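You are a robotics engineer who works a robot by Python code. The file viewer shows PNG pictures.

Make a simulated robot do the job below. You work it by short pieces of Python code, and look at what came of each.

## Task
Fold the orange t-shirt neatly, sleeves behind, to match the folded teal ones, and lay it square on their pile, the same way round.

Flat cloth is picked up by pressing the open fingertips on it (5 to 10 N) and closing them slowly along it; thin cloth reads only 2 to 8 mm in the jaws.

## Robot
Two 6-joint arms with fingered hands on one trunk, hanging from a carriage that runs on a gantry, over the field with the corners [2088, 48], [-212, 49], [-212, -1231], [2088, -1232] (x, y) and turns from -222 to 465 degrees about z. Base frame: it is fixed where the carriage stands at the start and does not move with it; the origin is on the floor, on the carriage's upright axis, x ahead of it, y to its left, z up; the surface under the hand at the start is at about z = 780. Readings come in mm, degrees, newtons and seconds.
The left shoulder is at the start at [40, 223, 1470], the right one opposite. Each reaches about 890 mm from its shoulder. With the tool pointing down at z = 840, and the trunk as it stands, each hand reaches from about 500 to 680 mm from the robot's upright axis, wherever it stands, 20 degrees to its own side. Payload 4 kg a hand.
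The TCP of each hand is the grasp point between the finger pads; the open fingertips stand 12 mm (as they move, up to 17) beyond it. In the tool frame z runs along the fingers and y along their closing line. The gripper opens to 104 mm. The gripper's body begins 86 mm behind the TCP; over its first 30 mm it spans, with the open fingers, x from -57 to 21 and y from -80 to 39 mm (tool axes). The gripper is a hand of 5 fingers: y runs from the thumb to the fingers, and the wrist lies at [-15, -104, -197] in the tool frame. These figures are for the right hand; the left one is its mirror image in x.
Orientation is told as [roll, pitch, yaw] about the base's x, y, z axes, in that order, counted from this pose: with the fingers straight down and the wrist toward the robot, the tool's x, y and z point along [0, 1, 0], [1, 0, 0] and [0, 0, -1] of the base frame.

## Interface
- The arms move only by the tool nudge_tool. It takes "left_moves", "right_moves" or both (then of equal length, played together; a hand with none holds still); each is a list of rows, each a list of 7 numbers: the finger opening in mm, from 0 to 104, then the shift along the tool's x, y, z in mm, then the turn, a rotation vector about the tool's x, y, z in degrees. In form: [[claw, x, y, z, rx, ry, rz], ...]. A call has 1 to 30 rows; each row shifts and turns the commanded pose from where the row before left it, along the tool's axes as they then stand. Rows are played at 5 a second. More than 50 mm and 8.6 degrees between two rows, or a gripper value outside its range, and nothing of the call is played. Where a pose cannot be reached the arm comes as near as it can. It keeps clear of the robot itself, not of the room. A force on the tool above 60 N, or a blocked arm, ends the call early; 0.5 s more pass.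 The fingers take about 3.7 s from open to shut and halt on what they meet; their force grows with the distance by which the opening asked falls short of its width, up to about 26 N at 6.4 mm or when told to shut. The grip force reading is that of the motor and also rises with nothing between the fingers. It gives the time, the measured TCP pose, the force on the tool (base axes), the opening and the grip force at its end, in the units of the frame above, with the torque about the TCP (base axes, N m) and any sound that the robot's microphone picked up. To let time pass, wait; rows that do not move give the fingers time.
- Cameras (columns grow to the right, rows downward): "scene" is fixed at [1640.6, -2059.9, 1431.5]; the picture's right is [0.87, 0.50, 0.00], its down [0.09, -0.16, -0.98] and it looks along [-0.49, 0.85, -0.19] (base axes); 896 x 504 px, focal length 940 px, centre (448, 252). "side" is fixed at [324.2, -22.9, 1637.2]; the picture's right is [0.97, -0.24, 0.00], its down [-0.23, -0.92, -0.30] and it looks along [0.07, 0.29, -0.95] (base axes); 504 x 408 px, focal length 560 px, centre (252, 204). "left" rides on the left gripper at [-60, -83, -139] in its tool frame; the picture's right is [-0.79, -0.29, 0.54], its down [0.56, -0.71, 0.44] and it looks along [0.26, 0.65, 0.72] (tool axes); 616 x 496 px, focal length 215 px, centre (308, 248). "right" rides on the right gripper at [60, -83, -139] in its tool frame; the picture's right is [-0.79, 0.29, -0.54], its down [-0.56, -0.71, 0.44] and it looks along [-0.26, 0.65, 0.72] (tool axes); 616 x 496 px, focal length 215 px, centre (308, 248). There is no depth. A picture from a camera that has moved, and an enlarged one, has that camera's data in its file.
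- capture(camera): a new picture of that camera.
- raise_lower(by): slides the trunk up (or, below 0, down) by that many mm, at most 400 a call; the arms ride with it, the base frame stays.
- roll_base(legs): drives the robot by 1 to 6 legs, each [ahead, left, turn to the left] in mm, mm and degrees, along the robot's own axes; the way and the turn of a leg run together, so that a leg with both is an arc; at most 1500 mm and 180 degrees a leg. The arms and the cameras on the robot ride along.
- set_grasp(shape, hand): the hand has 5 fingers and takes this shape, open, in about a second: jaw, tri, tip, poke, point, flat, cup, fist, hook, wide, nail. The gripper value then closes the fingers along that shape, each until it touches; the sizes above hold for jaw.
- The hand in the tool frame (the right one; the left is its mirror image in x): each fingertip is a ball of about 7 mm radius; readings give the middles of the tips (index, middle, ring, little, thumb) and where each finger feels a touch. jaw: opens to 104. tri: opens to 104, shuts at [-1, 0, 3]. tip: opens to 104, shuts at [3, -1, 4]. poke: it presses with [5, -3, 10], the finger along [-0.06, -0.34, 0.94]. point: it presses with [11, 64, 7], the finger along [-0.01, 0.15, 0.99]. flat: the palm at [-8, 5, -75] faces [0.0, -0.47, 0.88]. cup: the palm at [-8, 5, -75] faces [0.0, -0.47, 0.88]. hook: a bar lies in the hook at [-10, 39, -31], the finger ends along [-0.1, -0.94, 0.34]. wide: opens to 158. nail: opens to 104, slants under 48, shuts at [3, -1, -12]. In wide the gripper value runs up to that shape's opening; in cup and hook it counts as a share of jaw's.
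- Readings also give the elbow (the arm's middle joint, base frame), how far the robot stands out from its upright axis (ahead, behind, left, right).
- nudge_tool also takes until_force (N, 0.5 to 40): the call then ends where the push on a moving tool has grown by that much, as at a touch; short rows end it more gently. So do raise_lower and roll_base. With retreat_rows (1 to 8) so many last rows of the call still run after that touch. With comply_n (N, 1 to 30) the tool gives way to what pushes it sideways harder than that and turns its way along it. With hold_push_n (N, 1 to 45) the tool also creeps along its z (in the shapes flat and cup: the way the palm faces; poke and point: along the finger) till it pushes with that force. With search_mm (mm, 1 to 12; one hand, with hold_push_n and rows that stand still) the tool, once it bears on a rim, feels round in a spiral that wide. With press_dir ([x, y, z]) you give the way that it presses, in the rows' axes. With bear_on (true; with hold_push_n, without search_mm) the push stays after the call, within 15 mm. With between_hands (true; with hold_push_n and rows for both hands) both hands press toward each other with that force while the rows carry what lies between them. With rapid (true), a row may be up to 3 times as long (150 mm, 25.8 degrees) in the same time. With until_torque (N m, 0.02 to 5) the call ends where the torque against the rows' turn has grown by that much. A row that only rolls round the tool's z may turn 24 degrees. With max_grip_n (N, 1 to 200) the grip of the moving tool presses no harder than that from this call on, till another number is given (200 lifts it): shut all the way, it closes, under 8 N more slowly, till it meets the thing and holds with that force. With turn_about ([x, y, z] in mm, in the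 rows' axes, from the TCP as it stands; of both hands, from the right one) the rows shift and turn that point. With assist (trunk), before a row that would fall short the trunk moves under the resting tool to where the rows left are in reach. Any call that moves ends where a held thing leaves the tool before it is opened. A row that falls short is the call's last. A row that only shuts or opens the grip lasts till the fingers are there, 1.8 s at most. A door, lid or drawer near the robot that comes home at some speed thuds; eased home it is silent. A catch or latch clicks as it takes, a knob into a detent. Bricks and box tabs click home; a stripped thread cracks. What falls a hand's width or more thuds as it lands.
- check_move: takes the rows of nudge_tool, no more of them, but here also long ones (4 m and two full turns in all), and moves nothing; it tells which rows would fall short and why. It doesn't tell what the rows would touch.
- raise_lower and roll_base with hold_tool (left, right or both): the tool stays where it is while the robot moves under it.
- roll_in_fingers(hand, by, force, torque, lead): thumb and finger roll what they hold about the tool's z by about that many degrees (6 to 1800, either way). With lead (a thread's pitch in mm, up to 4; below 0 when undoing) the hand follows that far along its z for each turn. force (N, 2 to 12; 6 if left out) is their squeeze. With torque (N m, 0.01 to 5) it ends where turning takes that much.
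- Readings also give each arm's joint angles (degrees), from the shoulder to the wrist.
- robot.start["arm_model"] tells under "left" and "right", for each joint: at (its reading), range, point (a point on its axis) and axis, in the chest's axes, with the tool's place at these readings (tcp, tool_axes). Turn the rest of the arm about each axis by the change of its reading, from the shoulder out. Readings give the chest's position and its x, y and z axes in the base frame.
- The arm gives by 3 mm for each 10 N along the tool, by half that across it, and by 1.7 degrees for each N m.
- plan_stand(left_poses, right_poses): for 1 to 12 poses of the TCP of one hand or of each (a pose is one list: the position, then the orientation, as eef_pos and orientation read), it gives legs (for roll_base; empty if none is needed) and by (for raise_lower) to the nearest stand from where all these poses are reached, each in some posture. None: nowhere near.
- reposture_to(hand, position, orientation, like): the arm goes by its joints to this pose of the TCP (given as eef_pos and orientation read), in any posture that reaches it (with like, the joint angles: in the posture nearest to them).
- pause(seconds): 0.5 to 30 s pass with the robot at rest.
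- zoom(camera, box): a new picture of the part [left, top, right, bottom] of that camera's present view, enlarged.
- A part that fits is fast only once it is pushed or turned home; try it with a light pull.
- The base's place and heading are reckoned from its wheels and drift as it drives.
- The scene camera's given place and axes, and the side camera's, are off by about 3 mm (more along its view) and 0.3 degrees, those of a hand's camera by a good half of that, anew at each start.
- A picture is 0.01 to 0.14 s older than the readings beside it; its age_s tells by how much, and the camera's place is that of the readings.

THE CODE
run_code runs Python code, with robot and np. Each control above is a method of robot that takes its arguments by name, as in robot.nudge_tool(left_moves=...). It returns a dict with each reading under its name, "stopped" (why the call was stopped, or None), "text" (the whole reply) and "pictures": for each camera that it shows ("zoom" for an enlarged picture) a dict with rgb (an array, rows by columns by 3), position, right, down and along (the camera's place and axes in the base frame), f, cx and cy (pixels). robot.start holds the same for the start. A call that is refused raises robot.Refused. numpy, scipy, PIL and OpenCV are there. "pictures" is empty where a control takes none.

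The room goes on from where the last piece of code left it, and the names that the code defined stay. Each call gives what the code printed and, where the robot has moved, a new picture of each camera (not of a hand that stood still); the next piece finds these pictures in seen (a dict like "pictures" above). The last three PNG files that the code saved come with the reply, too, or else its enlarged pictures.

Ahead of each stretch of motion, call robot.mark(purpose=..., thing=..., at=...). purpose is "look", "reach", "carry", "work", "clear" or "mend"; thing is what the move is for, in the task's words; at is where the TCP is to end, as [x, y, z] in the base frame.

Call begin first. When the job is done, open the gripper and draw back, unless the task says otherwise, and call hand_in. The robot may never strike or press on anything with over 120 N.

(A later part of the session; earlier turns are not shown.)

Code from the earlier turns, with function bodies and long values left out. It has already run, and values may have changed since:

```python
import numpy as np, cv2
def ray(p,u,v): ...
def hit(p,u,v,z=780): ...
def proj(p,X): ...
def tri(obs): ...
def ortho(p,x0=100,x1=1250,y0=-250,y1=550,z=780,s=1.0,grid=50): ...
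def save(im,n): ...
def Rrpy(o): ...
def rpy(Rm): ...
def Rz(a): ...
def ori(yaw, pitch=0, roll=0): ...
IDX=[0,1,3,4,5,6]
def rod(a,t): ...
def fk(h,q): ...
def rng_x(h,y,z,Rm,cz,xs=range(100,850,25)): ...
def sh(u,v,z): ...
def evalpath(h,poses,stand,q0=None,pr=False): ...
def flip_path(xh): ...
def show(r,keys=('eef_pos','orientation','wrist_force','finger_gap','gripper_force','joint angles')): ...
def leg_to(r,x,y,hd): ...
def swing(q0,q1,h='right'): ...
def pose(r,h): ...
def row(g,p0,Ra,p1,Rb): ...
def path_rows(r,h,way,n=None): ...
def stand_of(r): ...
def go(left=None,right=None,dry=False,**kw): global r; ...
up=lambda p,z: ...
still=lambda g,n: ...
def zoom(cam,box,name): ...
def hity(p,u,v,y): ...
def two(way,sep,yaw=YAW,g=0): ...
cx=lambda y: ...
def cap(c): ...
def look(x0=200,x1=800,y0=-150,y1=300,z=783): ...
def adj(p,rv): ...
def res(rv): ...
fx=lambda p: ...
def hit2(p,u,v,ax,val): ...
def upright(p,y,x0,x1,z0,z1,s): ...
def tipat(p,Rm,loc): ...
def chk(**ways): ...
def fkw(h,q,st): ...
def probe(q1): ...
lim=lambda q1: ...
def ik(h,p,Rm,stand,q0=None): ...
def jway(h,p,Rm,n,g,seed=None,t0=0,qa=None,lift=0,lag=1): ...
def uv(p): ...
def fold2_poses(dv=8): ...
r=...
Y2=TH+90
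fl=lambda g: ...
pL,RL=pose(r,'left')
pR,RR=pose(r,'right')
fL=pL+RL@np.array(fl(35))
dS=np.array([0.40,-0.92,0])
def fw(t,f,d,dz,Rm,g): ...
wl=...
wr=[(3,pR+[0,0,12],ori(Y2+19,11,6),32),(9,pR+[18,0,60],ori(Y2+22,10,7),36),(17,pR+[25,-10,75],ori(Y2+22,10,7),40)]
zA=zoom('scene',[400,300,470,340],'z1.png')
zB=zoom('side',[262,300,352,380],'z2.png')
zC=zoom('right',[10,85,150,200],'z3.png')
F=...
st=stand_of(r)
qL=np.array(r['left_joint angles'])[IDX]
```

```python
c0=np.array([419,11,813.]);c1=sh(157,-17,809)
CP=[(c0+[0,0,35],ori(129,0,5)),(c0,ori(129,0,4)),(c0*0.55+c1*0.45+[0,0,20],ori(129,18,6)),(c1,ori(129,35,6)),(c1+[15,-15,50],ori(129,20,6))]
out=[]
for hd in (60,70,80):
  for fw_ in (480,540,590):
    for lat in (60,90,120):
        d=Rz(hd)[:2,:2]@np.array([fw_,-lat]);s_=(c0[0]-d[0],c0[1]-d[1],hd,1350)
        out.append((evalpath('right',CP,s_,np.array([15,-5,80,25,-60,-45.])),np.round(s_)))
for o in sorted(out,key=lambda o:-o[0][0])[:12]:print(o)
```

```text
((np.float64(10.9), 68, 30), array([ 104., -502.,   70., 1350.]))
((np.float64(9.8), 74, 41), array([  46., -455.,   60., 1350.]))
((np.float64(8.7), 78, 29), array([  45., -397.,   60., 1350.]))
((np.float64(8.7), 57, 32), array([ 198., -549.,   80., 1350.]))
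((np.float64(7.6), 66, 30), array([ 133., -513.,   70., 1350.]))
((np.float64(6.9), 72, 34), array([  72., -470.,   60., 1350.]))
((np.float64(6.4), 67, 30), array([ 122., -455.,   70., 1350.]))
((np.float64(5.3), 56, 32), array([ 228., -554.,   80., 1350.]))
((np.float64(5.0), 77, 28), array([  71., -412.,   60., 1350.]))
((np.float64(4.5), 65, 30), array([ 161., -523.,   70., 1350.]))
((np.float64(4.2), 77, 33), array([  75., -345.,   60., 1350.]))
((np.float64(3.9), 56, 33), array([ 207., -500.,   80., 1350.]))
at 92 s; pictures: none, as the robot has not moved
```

```python
print(evalpath('right',CP,(190,-502,78,1350),np.array([15,-5,80,25,-60,-45.]),pr=True))
robot.mark(purpose='mend',thing='sleeve of the orange t-shirt',at=c0.tolist())
r=robot.roll_base(legs=[leg_to(r,190,-502,78)]);show(r)
go(right=[(6,c0+[0,0,38],ori(129,0,4),38)])
cR=cap('right')
zA2=zoom('right',[200,220,380,400],'z1.png');zoom('scene',[400,280,470,340],'z2.png')
save(ortho(cR,340,520,-70,110,812,4,20),'o1.png')
```

```text
[419.  11. 848.] [ 21.  -8.  80.  23. -80. -48.] 0.0 5 elbow [ 403. -350. 1044.]
[419.  11. 813.] [ 21.  -8.  74.  24. -74. -51.] 0.0 5 elbow [ 404. -352. 1043.]
[428.  -6. 831.] [ 13.   2.  84.  50. -68. -57.] 0.0 13 elbow [ 448. -408. 1021.]
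[440. -27. 809.] [  8.  10.  77.  82. -59. -79.] 0.0 21 elbow [ 493. -444. 1019.]
[455. -42. 859.] [  7.   8.  96.  56. -70. -53.] 0.0 19 elbow [ 479. -451. 1015.]
(np.float64(4.8), 59, 32)
t 94.4 stopped None base [185.6, -504.1, 78.0] chest [183.5, -501.9, 1350.1]
  left eef_pos=[ 99.5 -65.4 871.7] orientation=[-8.1 -5.9 54.9] wrist_force=[-0.3  0.1 -0.1] finger_gap=39.0 gripper_force=0.1 joint angles=[-10.8  -5.3   0.  119.6  19.3 -72.4 -23.5]
  right eef_pos=[441.6  -4.8 877.1] orientation=[  7.2 -10.1 107.2] wrist_force=[ 0.1 -0.1  0.3] finger_gap=40.0 gripper_force=0.2 joint angles=[  9.5  -4.5   0.   97.5  24.1 -68.7 -29. ]
t 96.1 stopped None base [185.2, -504.1, 78.0] chest [183.2, -501.9, 1350.1]
  left eef_pos=[ 99.5 -65.5 871.7] orientation=[-8.1 -5.9 54.9] wrist_force=[-0.4  0.  -0.1] finger_gap=39.0 gripper_force=0.1 joint angles=[-10.9  -5.3   0.  119.6  19.3 -72.4 -23.5]
  right eef_pos=[419.   10.7 851.4] orientation=[  4.1   0.1 129.2] wrist_force=[ 0.1  0.  -0.2] finger_gap=38.8 gripper_force=0.0 joint angles=[ 21.1  -7.1   0.   80.9  23.5 -80.3 -47.8]
at 96 s; pictures: scene, right, left, side, z1.png, z2.png, o1.png
```

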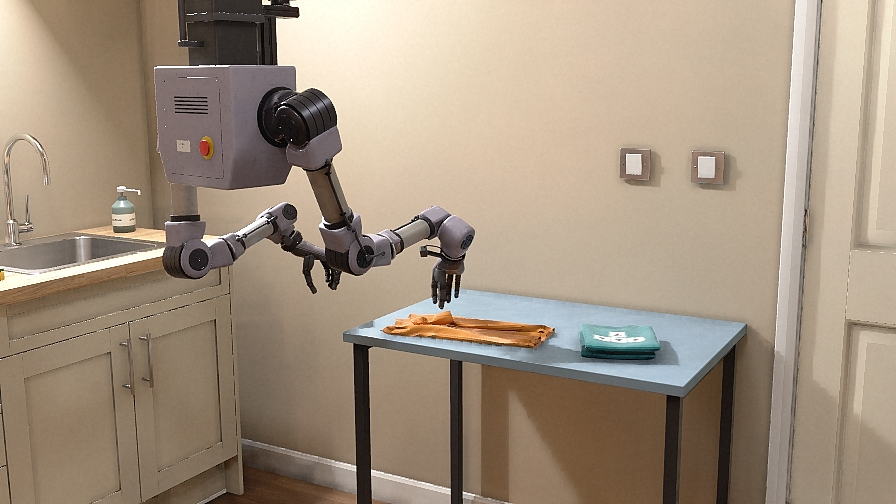

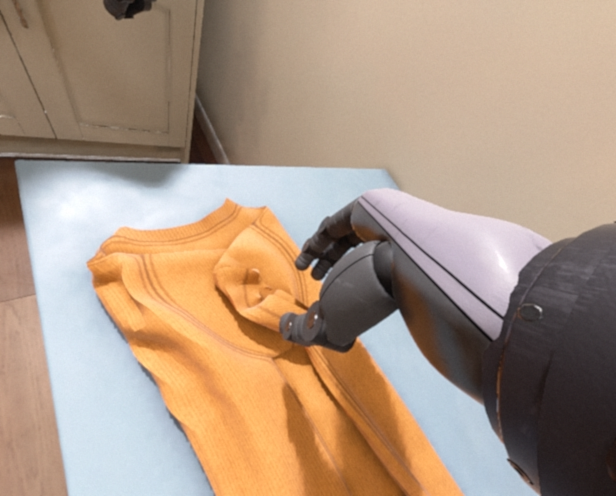

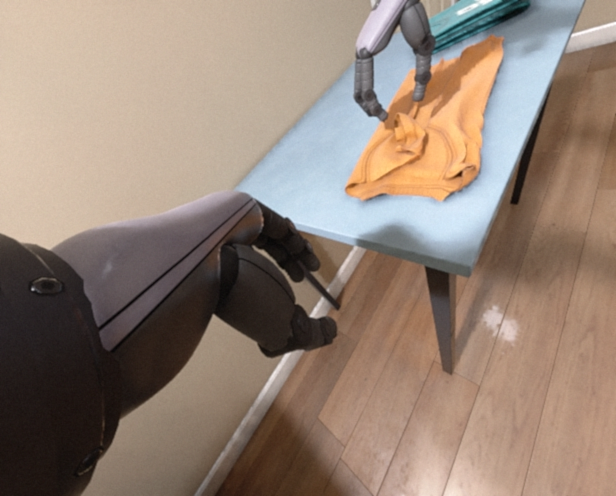

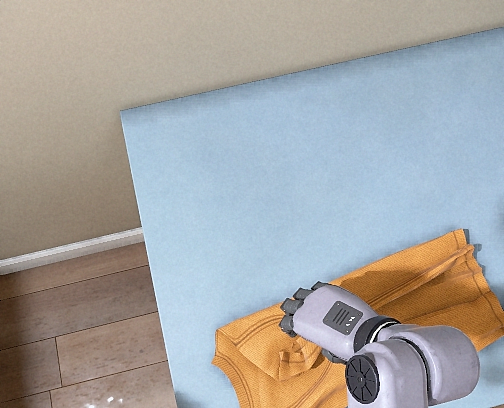

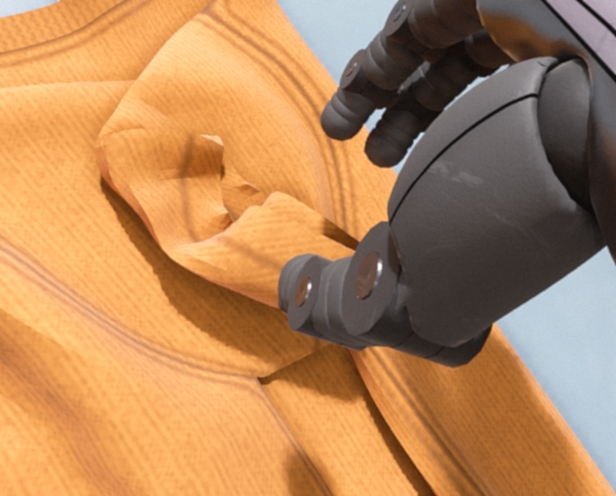

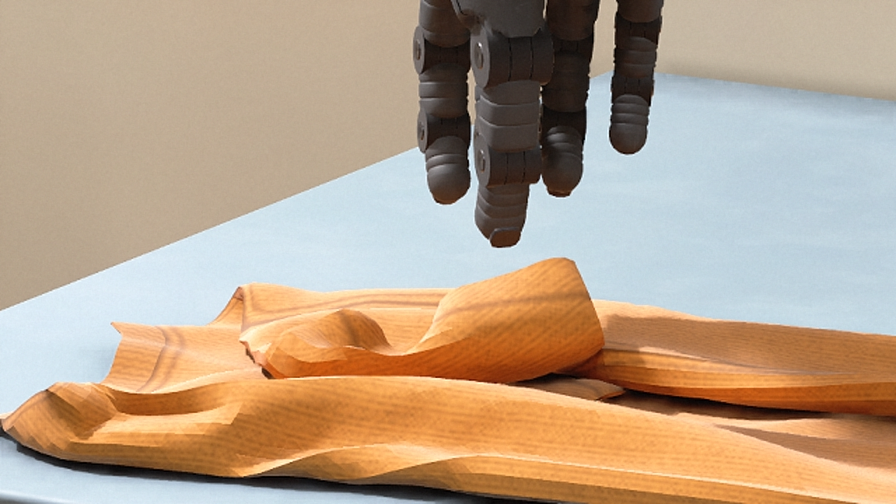

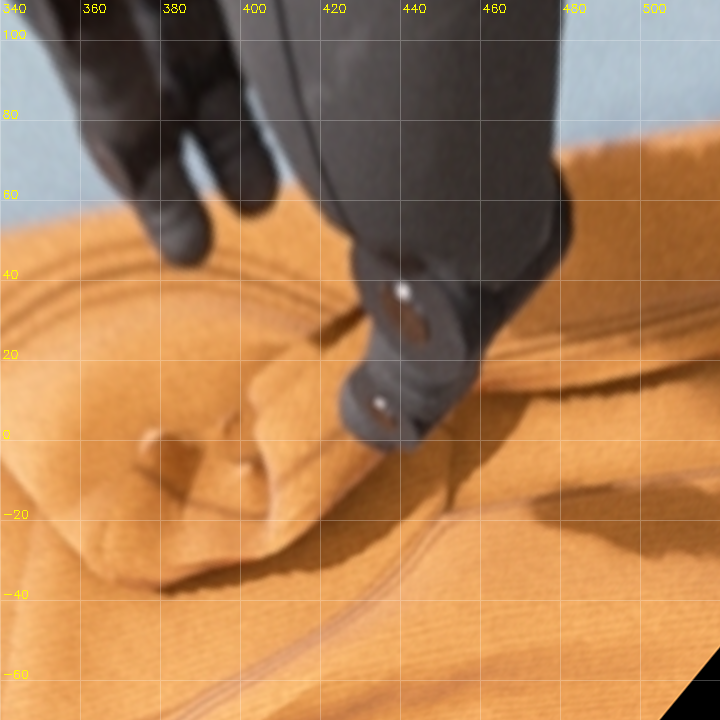

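```python
c0=np.array([420,9,813.5]);Rc=ori(129,0,4)
robot.mark(purpose='mend',thing='sleeve of the orange t-shirt',at=c0.tolist())
go(right=[(2,c0+[0,0,22],Rc,44),(5,c0,Rc,44),(12,c0,Rc,12),(13,c0,Rc,0),(14,c0,Rc,0)])
zoom('right',[200,200,380,380],'z1.png')
cm=c0*0.45+c1*0.55+[0,0,20]
robot.mark(purpose='mend',thing='sleeve of the orange t-shirt',at=c1.tolist())
go(right=[(4,c0+[3,-7,16],ori(129,10,5),0),(8,cm,ori(129,24,6),0),(13,c1+[0,0,4],ori(129,38,6),0)])
zoom('scene',[380,290,480,350],'z2.png');zoom('left',[330,70,500,220],'z3.png')
```

```text
t 100.1 stopped None base [185.2, -504.1, 78.0] chest [183.2, -501.9, 1350.1]
  left eef_pos=[ 99.4 -65.4 871.7] orientation=[-8.2 -5.9 54.9] wrist_force=[ 0.   0.  -0.1] finger_gap=39.0 gripper_force=0.1 joint angles=[-10.8  -5.3   0.  119.6  19.3 -72.4 -23.5]
  right eef_pos=[420.2   9.6 813.5] orientation=[  3.8   0.2 128.6] wrist_force=[ 0.   0.2 -0.1] finger_gap=8.8 gripper_force=26.0 joint angles=[ 20.8  -6.6   0.   74.6  24.2 -73.8 -50.4]
t 103.3 stopped None base [185.2, -504.1, 78.0] chest [183.2, -501.8, 1350.2]
  left eef_pos=[ 99.3 -65.3 871.7] orientation=[-8.1 -5.9 54.9] wrist_force=[-0.6  0.3 -0.1] finger_gap=39.0 gripper_force=0.0 joint angles=[-10.8  -5.3   0.  119.6  19.3 -72.4 -23.5]
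  right eef_pos=[439.5 -27.3 812.3] orientation=[  6.2 -38.4 129. ] wrist_force=[1.  0.1 0.8] finger_gap=4.0 gripper_force=25.9 joint angles=[  8.8  12.3   0.   74.8  89.  -58.7 -83.3]
at 103 s; pictures: scene, right, side, z1.png, z2.png, z3.png
```

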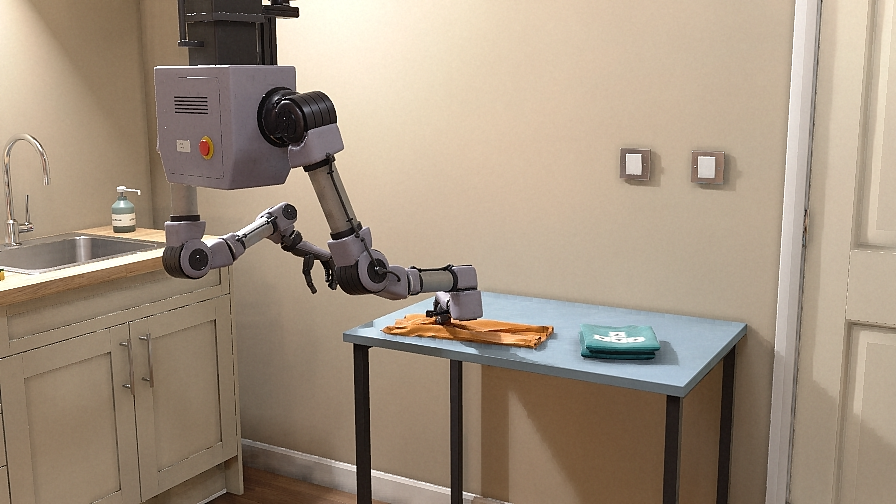

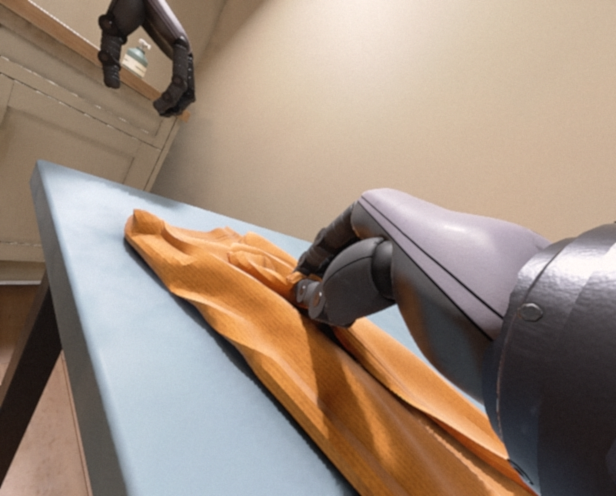

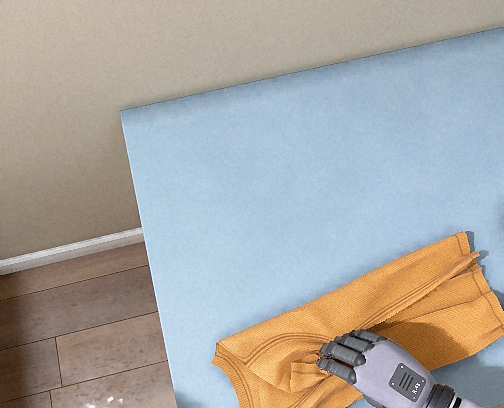

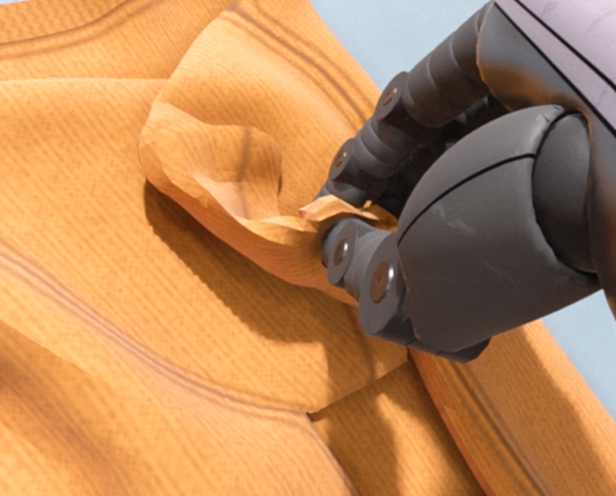

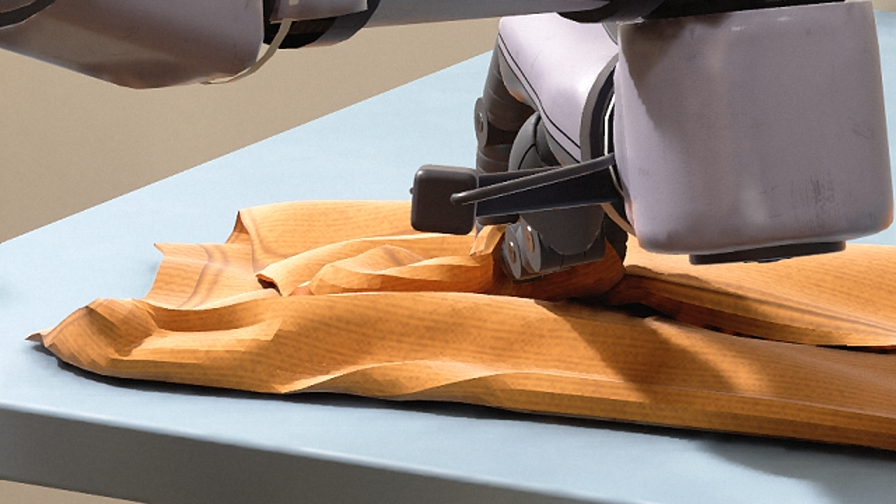

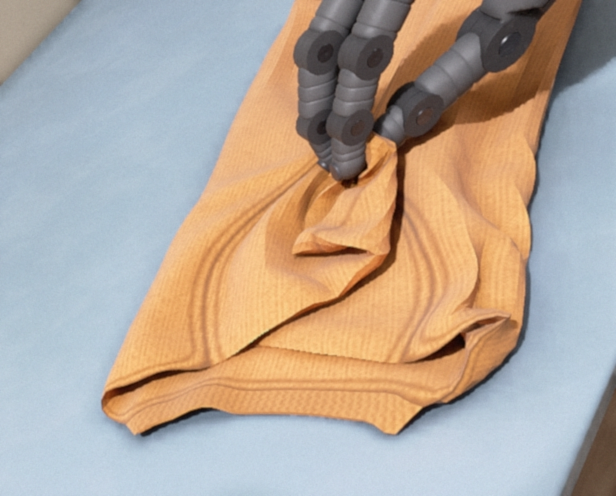

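```python
save(ortho(cap('side'),200,800,-150,200,788,1.6),'o1.png')
save(ortho(cap('left'),240,560,-150,130,790,3,20),'o2.png')
zoom('side',[255,310,365,408],'z1.png')
```

```text
at 103 s; pictures: o1.png, o2.png, z1.png
```

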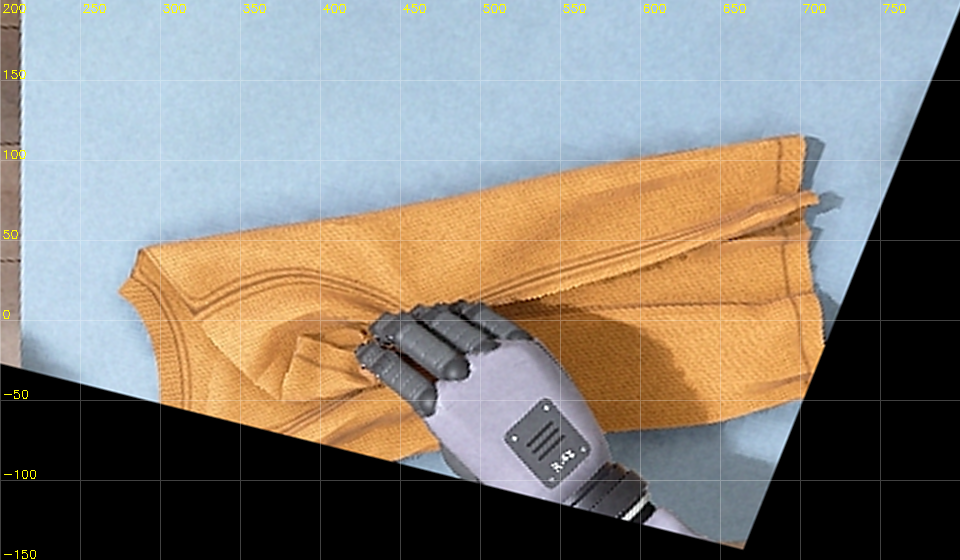

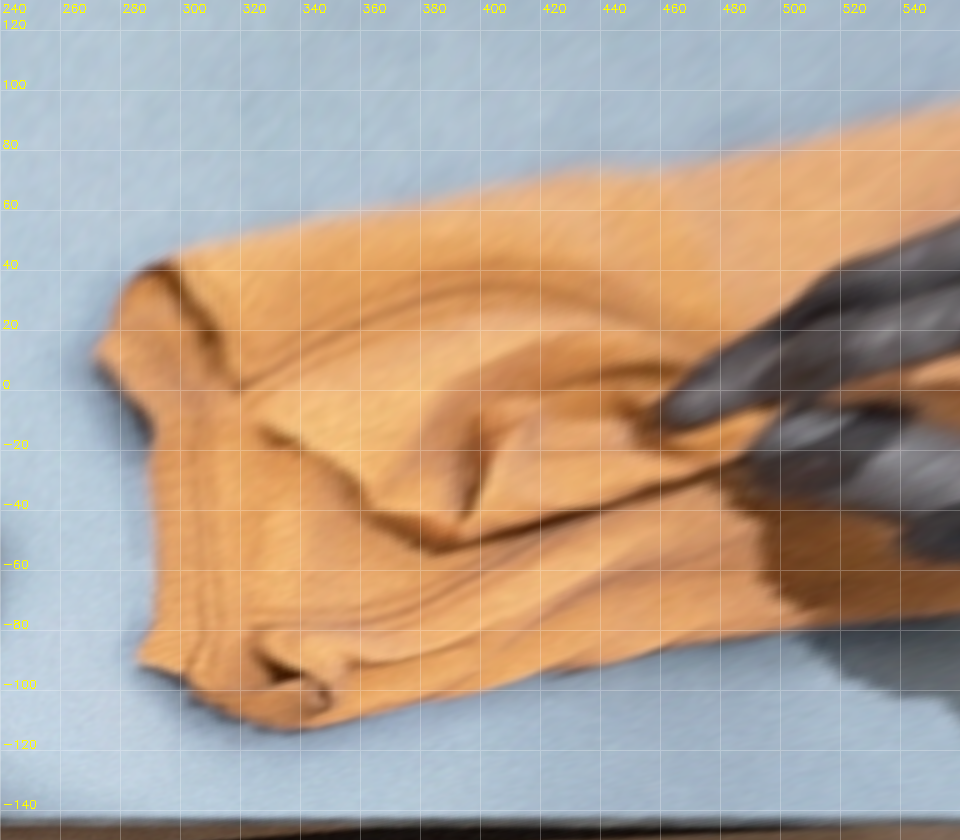

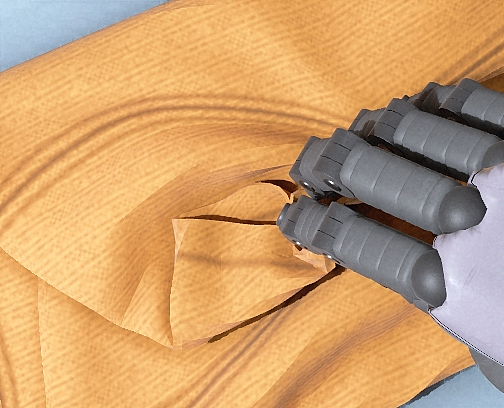

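```python
pR,RR=pose(r,'right')
dB=np.array([np.cos(np.radians(108)),np.sin(np.radians(108)),0])
robot.mark(purpose='mend',thing='sleeve of the orange t-shirt',at=(pR+dB*25).tolist())
go(right=[(4,pR+dB*12+[0,0,5],ori(129,40,6),0),(9,pR+dB*25+[0,0,-2],ori(129,41,6),0)])
save(ortho(cap('side'),200,800,-150,200,788,1.6),'o1.png');zoom('left',[330,70,500,220],'z3.png');zoom('scene',[380,290,480,350],'z2.png')
```

```text
t 105.4 stopped None base [185.2, -504.1, 78.0] chest [183.2, -501.9, 1350.1]
  left eef_pos=[ 99.5 -65.5 871.7] orientation=[-8.2 -5.9 54.9] wrist_force=[-0.5  0.6  0.1] finger_gap=39.0 gripper_force=0.0 joint angles=[-10.8  -5.3   0.  119.6  19.3 -72.4 -23.5]
  right eef_pos=[431.9  -4.3 810.6] orientation=[  5.7 -40.9 129.4] wrist_force=[ 0.8 -0.1  0.6] finger_gap=4.0 gripper_force=25.8 joint angles=[ 13.2  10.8   0.   67.4  92.2 -59.1 -89.1]
at 105 s; pictures: scene, right, side, o1.png, z3.png, z2.png
```

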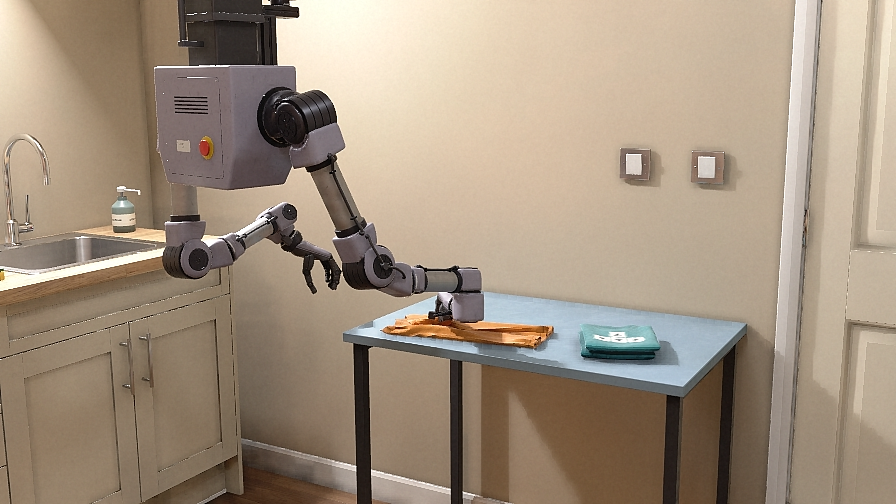

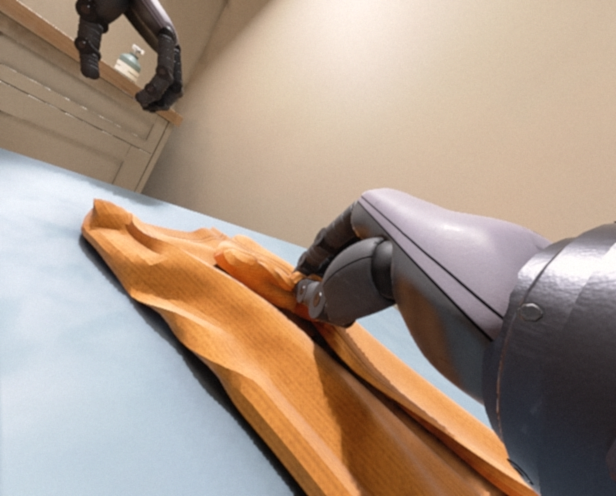

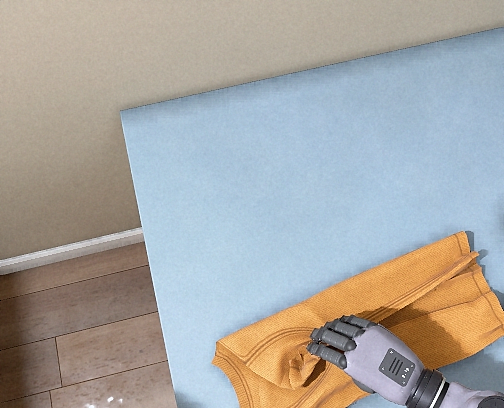

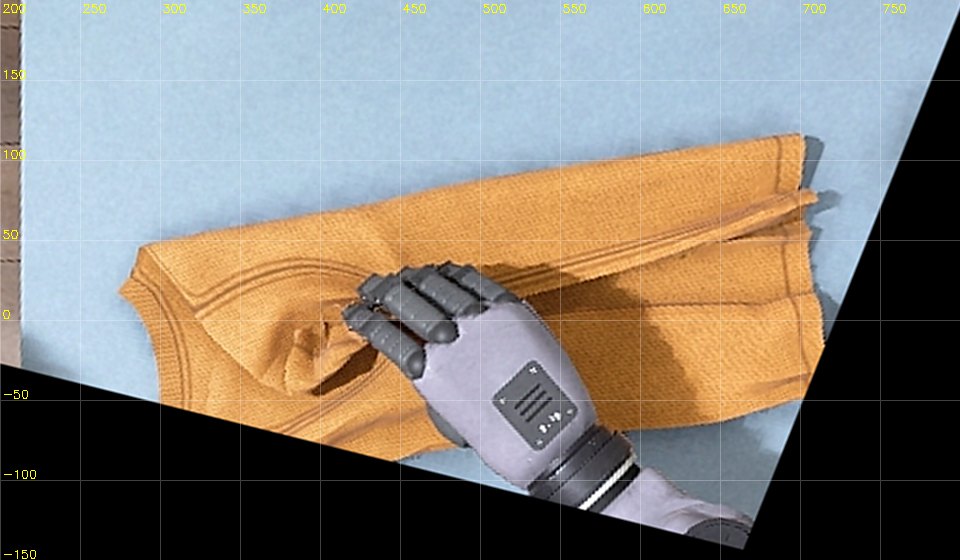

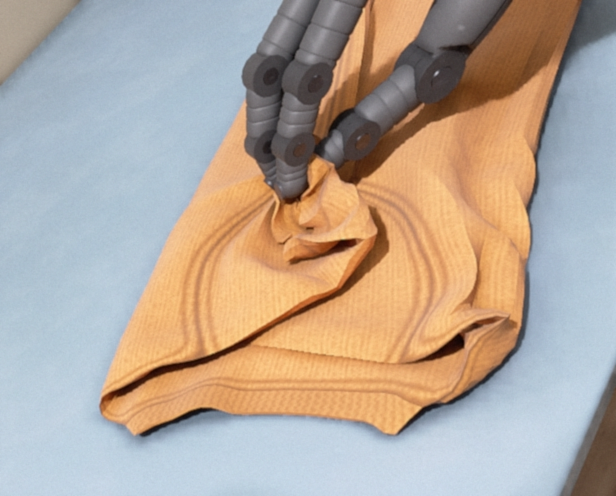

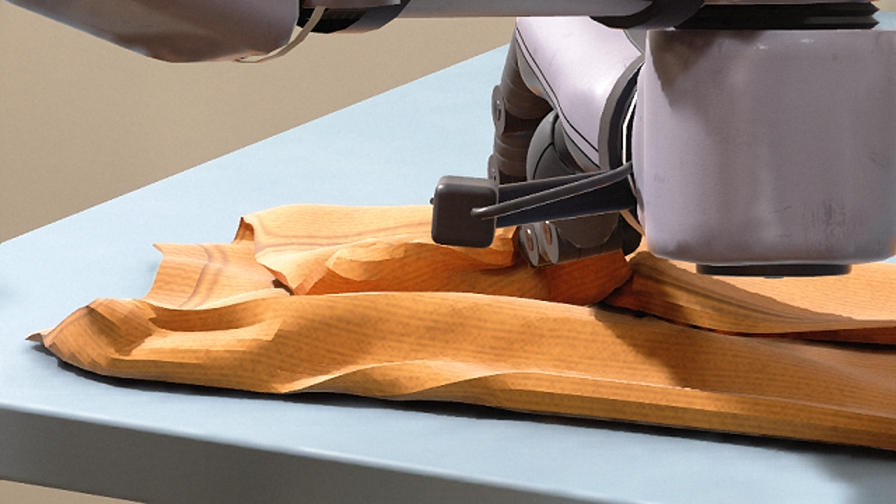

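```python
pR,RR=pose(r,'right');print(uv(pR))
wr=[(4,sh(155,32,848),ori(127,30,6),0),(9,sh(158,74,886),ori(122,12,5),0),(14,sh(160,108,900),ori(118,0,4),0)]
go(right=wr,dry=True)
robot.mark(purpose='mend',thing='sleeve of the orange t-shirt',at=wr[-1][1].tolist())
go(right=wr)
save(ortho(cap('side'),200,800,-150,200,788,1.6),'o1.png');zoom('left',[300,20,520,220],'z3.png');zoom('scene',[370,260,570,360],'z2.png')
```

```text
[153.3   7. ]
right max step 12.3 3.8 (np.float64(7.4), 58, 8)
CHECK: every row is in reach
right fingertips at the last pose, as now bent (base frame): [[412.0, 103.0, 896.0], [426.0, 112.0, 895.0], [443.0, 113.0, 897.0], [459.0, 123.0, 908.0], [422.0, 98.0, 901.0]]
t 108.7 stopped None base [185.2, -504.1, 78.0] chest [183.1, -502.0, 1350.1]
  left eef_pos=[ 99.3 -65.7 871.6] orientation=[-8.1 -5.9 54.9] wrist_force=[-0.5  0.  -0.4] finger_gap=39.0 gripper_force=0.1 joint angles=[-10.9  -5.3   0.  119.6  19.3 -72.4 -23.5]
  right eef_pos=[421.5  97.  899.6] orientation=[  4.4   0.2 117.7] wrist_force=[-0.2  0.2 -0.2] finger_gap=4.0 gripper_force=26.2 joint angles=[ 34.6  -9.3   0.   66.8  16.9 -73.8 -35.4]
at 109 s; pictures: scene, right, side, o1.png, z3.png, z2.png
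```

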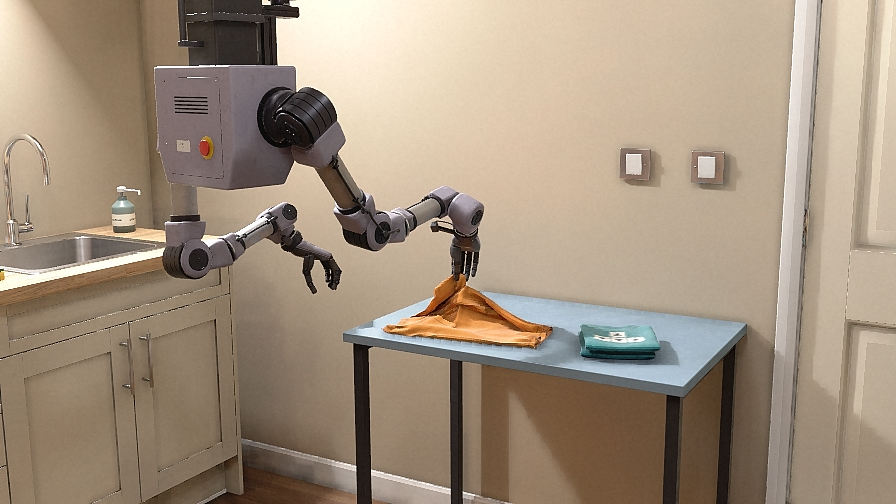

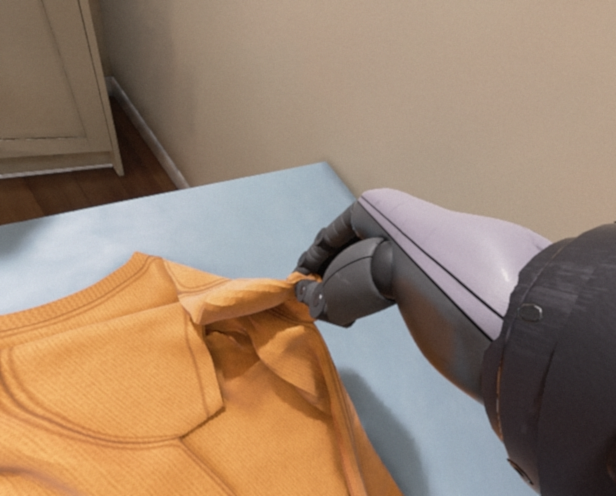

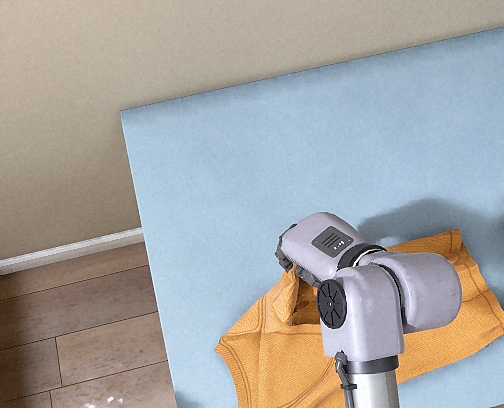

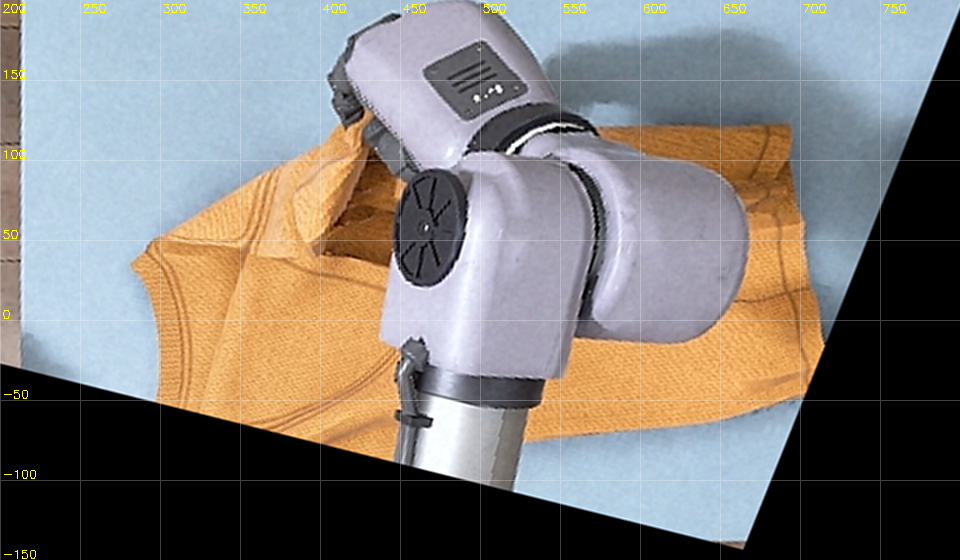

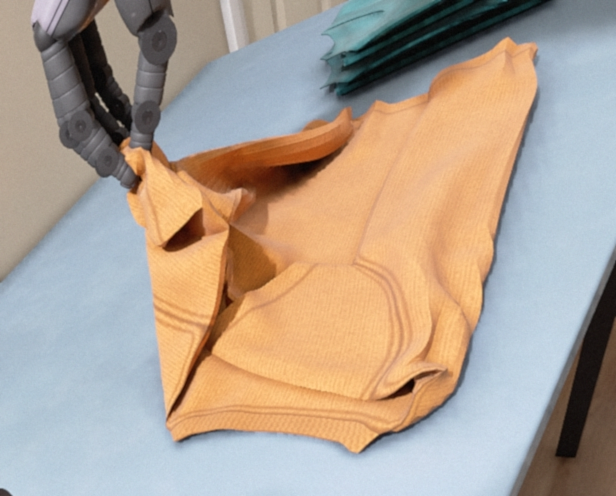

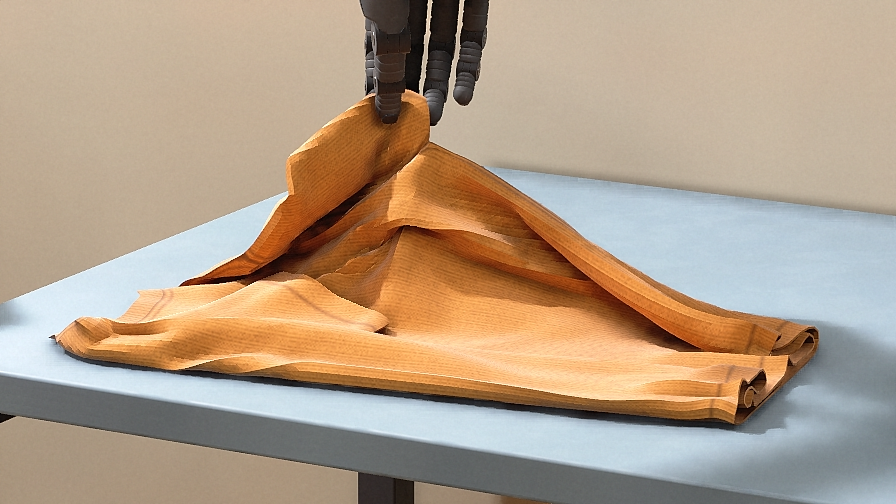

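```python
save(ortho(cap('left'),240,760,-150,150,786,2,20),'o2.png')
save(ortho(cap('right'),240,560,-120,150,786,3,20),'o1.png')
zoom('scene',[425,265,505,335],'z2.png')
```

```text
at 109 s; pictures: o2.png, o1.png, z2.png
```

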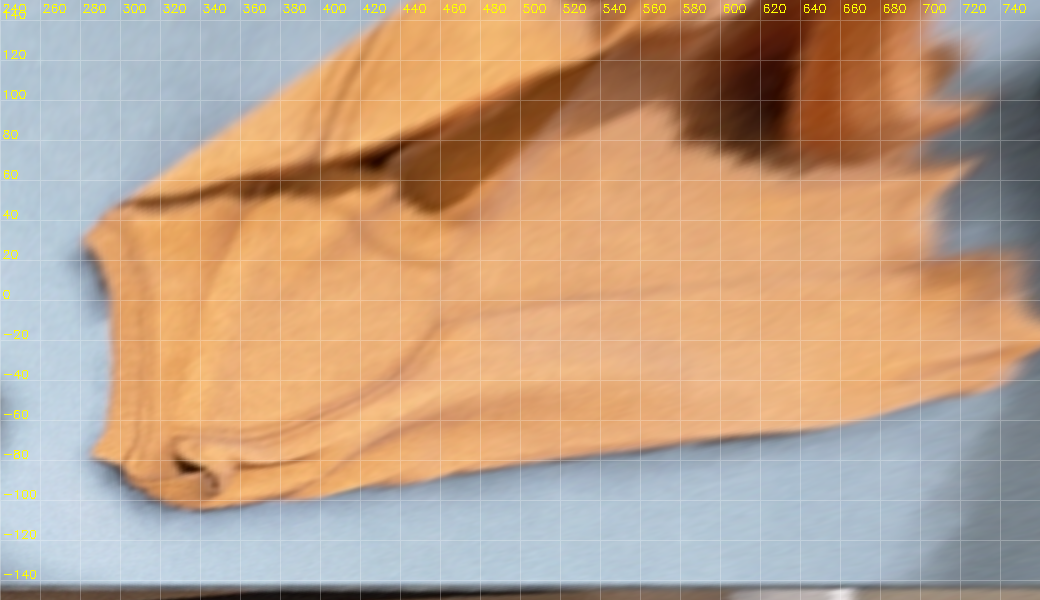

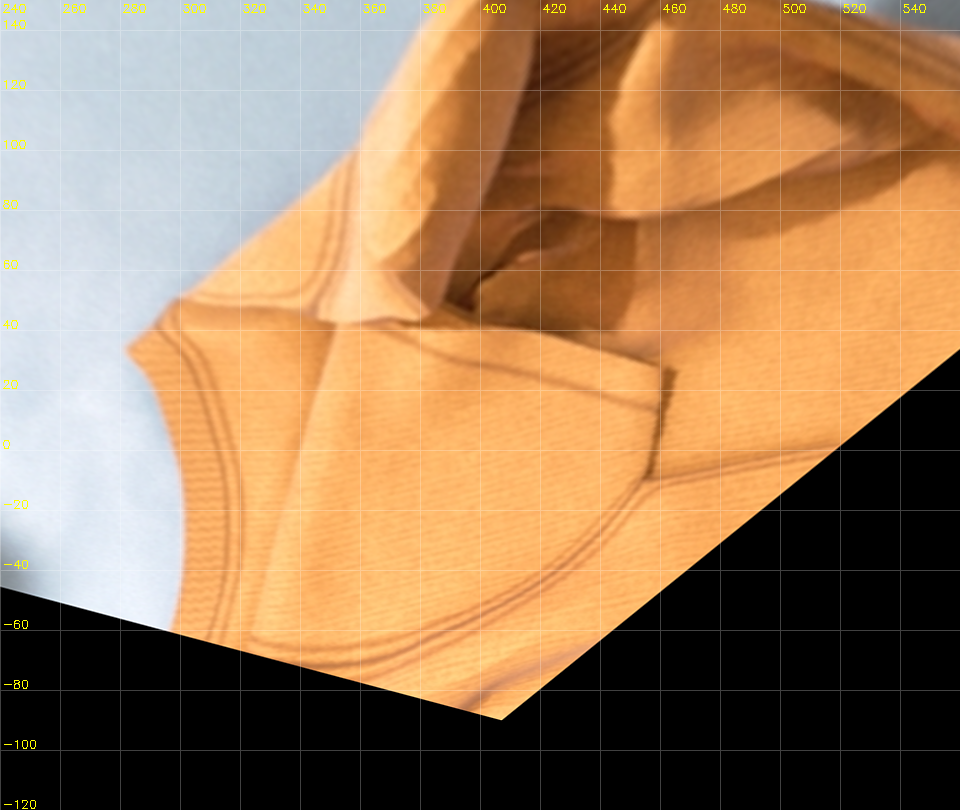

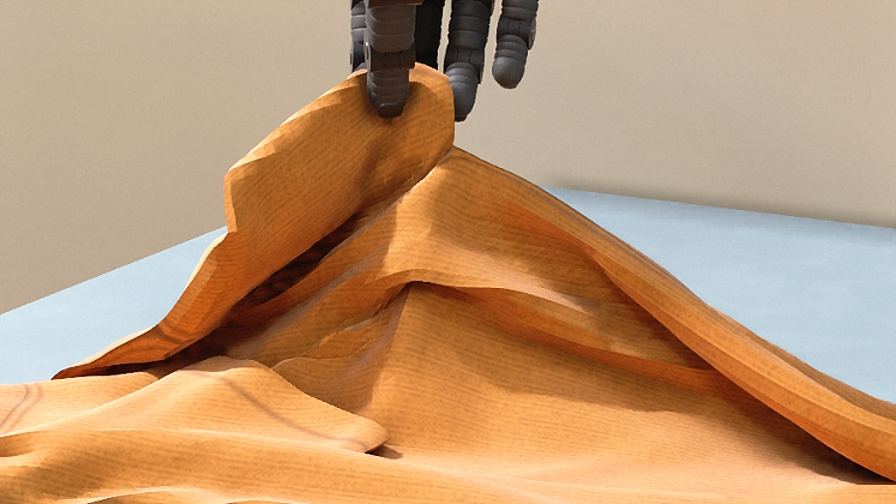

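```python
wr=[(4,sh(158,145,868),ori(116,-6,4),0),(8,sh(157,172,828),ori(116,-10,4),0)]
go(right=wr,dry=True)
robot.mark(purpose='mend',thing='sleeve of the orange t-shirt',at=wr[-1][1].tolist())
go(right=wr)
save(ortho(cap('side'),200,800,-150,200,788,1.6),'o1.png');zoom('left',[290,30,520,220],'z3.png');zoom('scene',[370,260,570,360],'z2.png')
```

```text
right max step 12.3 1.5 (np.float64(-26.4), 44, 14)
CHECK: right hand would fall short: row 6, 7, 8 (row 6: the arm is stretched; short by 8.0 mm and 1.0 degrees; the last pose is in reach with the trunk moved by -100.0 mm; with assist the robot looks for a place from which the rows are in reach)
right fingertips at the last pose, as now bent (base frame): [[399.0, 165.0, 823.0], [413.0, 173.0, 822.0], [430.0, 174.0, 825.0], [446.0, 185.0, 836.0], [408.0, 161.0, 829.0]]
CHECK: right hand would fall short: row 6, 7, 8 (row 6: the arm is stretched; short by 8.0 mm and 1.0 degrees; the last pose is in reach with the trunk moved by -100.0 mm; with assist the robot looks for a place from which the rows are in reach)
right fingertips at the last pose, as now bent (base frame): [[399.0, 165.0, 823.0], [413.0, 173.0, 822.0], [430.0, 174.0, 825.0], [446.0, 185.0, 836.0], [408.0, 161.0, 829.0]]
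at 109 s; pictures: scene, side, o1.png, z3.png, z2.png
```

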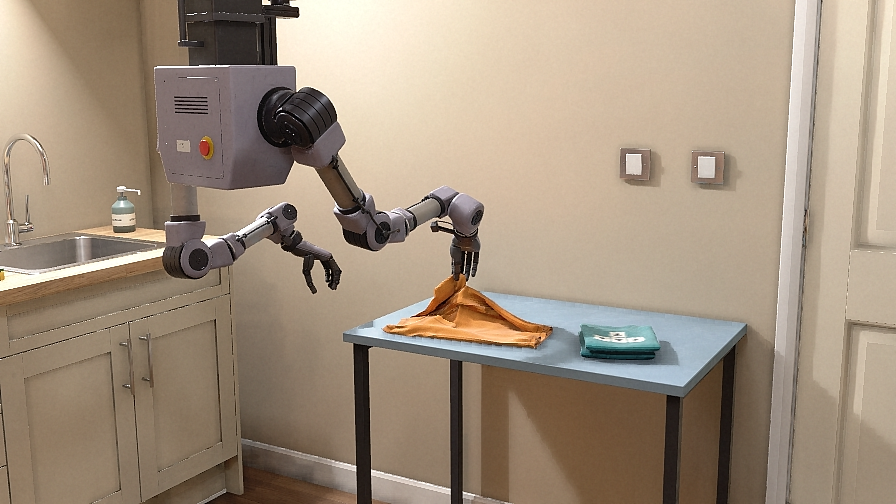

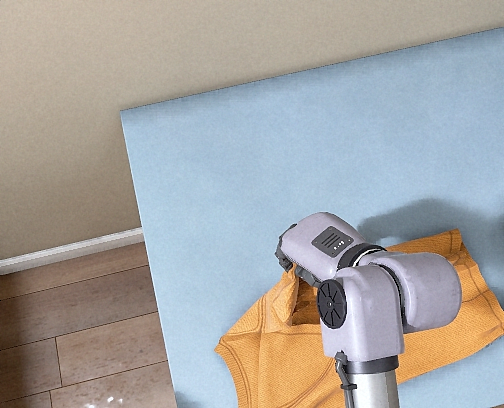

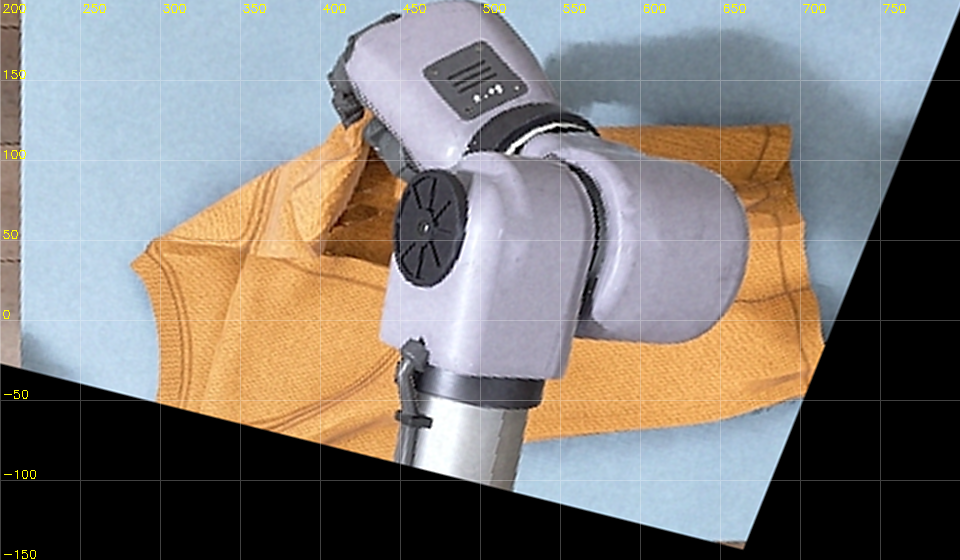

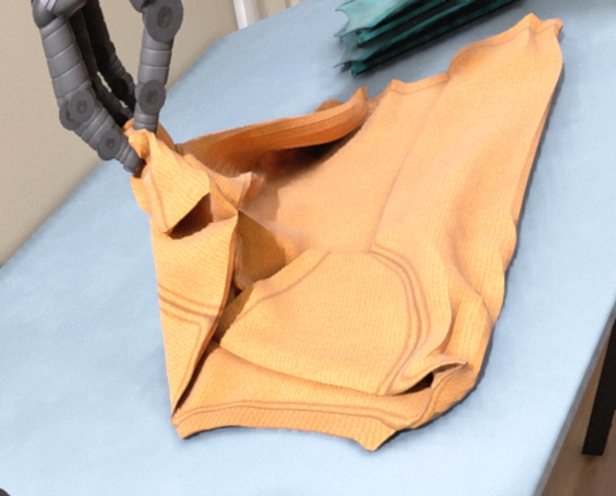

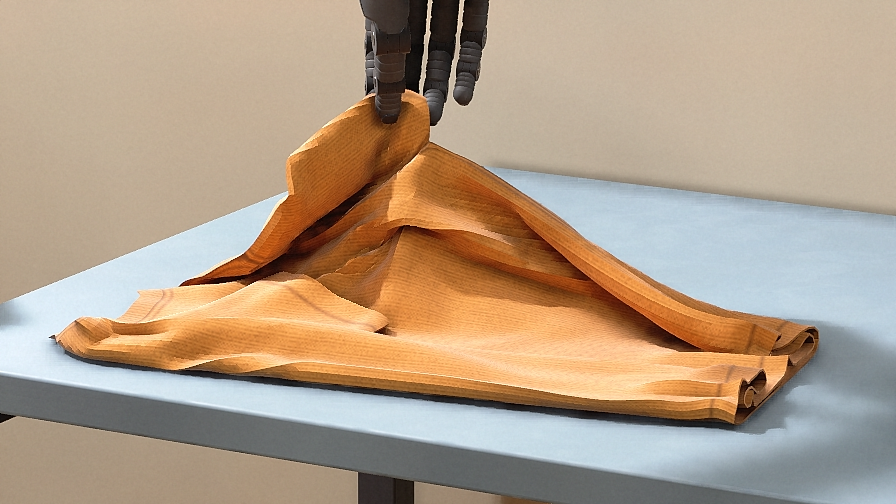

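```python
wr=[(4,sh(156,142,868),ori(116,4,3),0),(8,sh(151,162,832),ori(114,8,2),0)]
go(right=wr,dry=True)
robot.mark(purpose='mend',thing='sleeve of the orange t-shirt',at=wr[-1][1].tolist())
go(right=wr)
save(ortho(cap('side'),200,800,-150,200,788,1.6),'o1.png');zoom('left',[290,30,520,220],'z3.png');zoom('scene',[370,260,570,360],'z2.png')
```

```text
right max step 12.3 1.2 (np.float64(7.7), 45, 4)
CHECK: every row is in reach
right fingertips at the last pose, as now bent (base frame): [[394.0, 156.0, 830.0], [409.0, 163.0, 829.0], [426.0, 163.0, 831.0], [443.0, 170.0, 843.0], [404.0, 150.0, 833.0]]
t 111.1 stopped None base [185.2, -504.1, 78.0] chest [183.2, -501.9, 1350.1]
  left eef_pos=[ 99.5 -65.5 871.7] orientation=[-8.2 -5.9 54.9] wrist_force=[-0.2  0.3  0.1] finger_gap=39.0 gripper_force=0.0 joint angles=[-10.8  -5.3   0.  119.6  19.3 -72.4 -23.5]
  right eef_pos=[404.  148.3 832.2] orientation=[  1.8  -8.  114.3] wrist_force=[ 0.1 -0.1  0. ] finger_gap=4.0 gripper_force=26.0 joint angles=[ 41.4  -9.6   0.   40.2  23.2 -45.7 -42.6]
at 111 s; pictures: scene, right, side, o1.png, z3.png, z2.png
```

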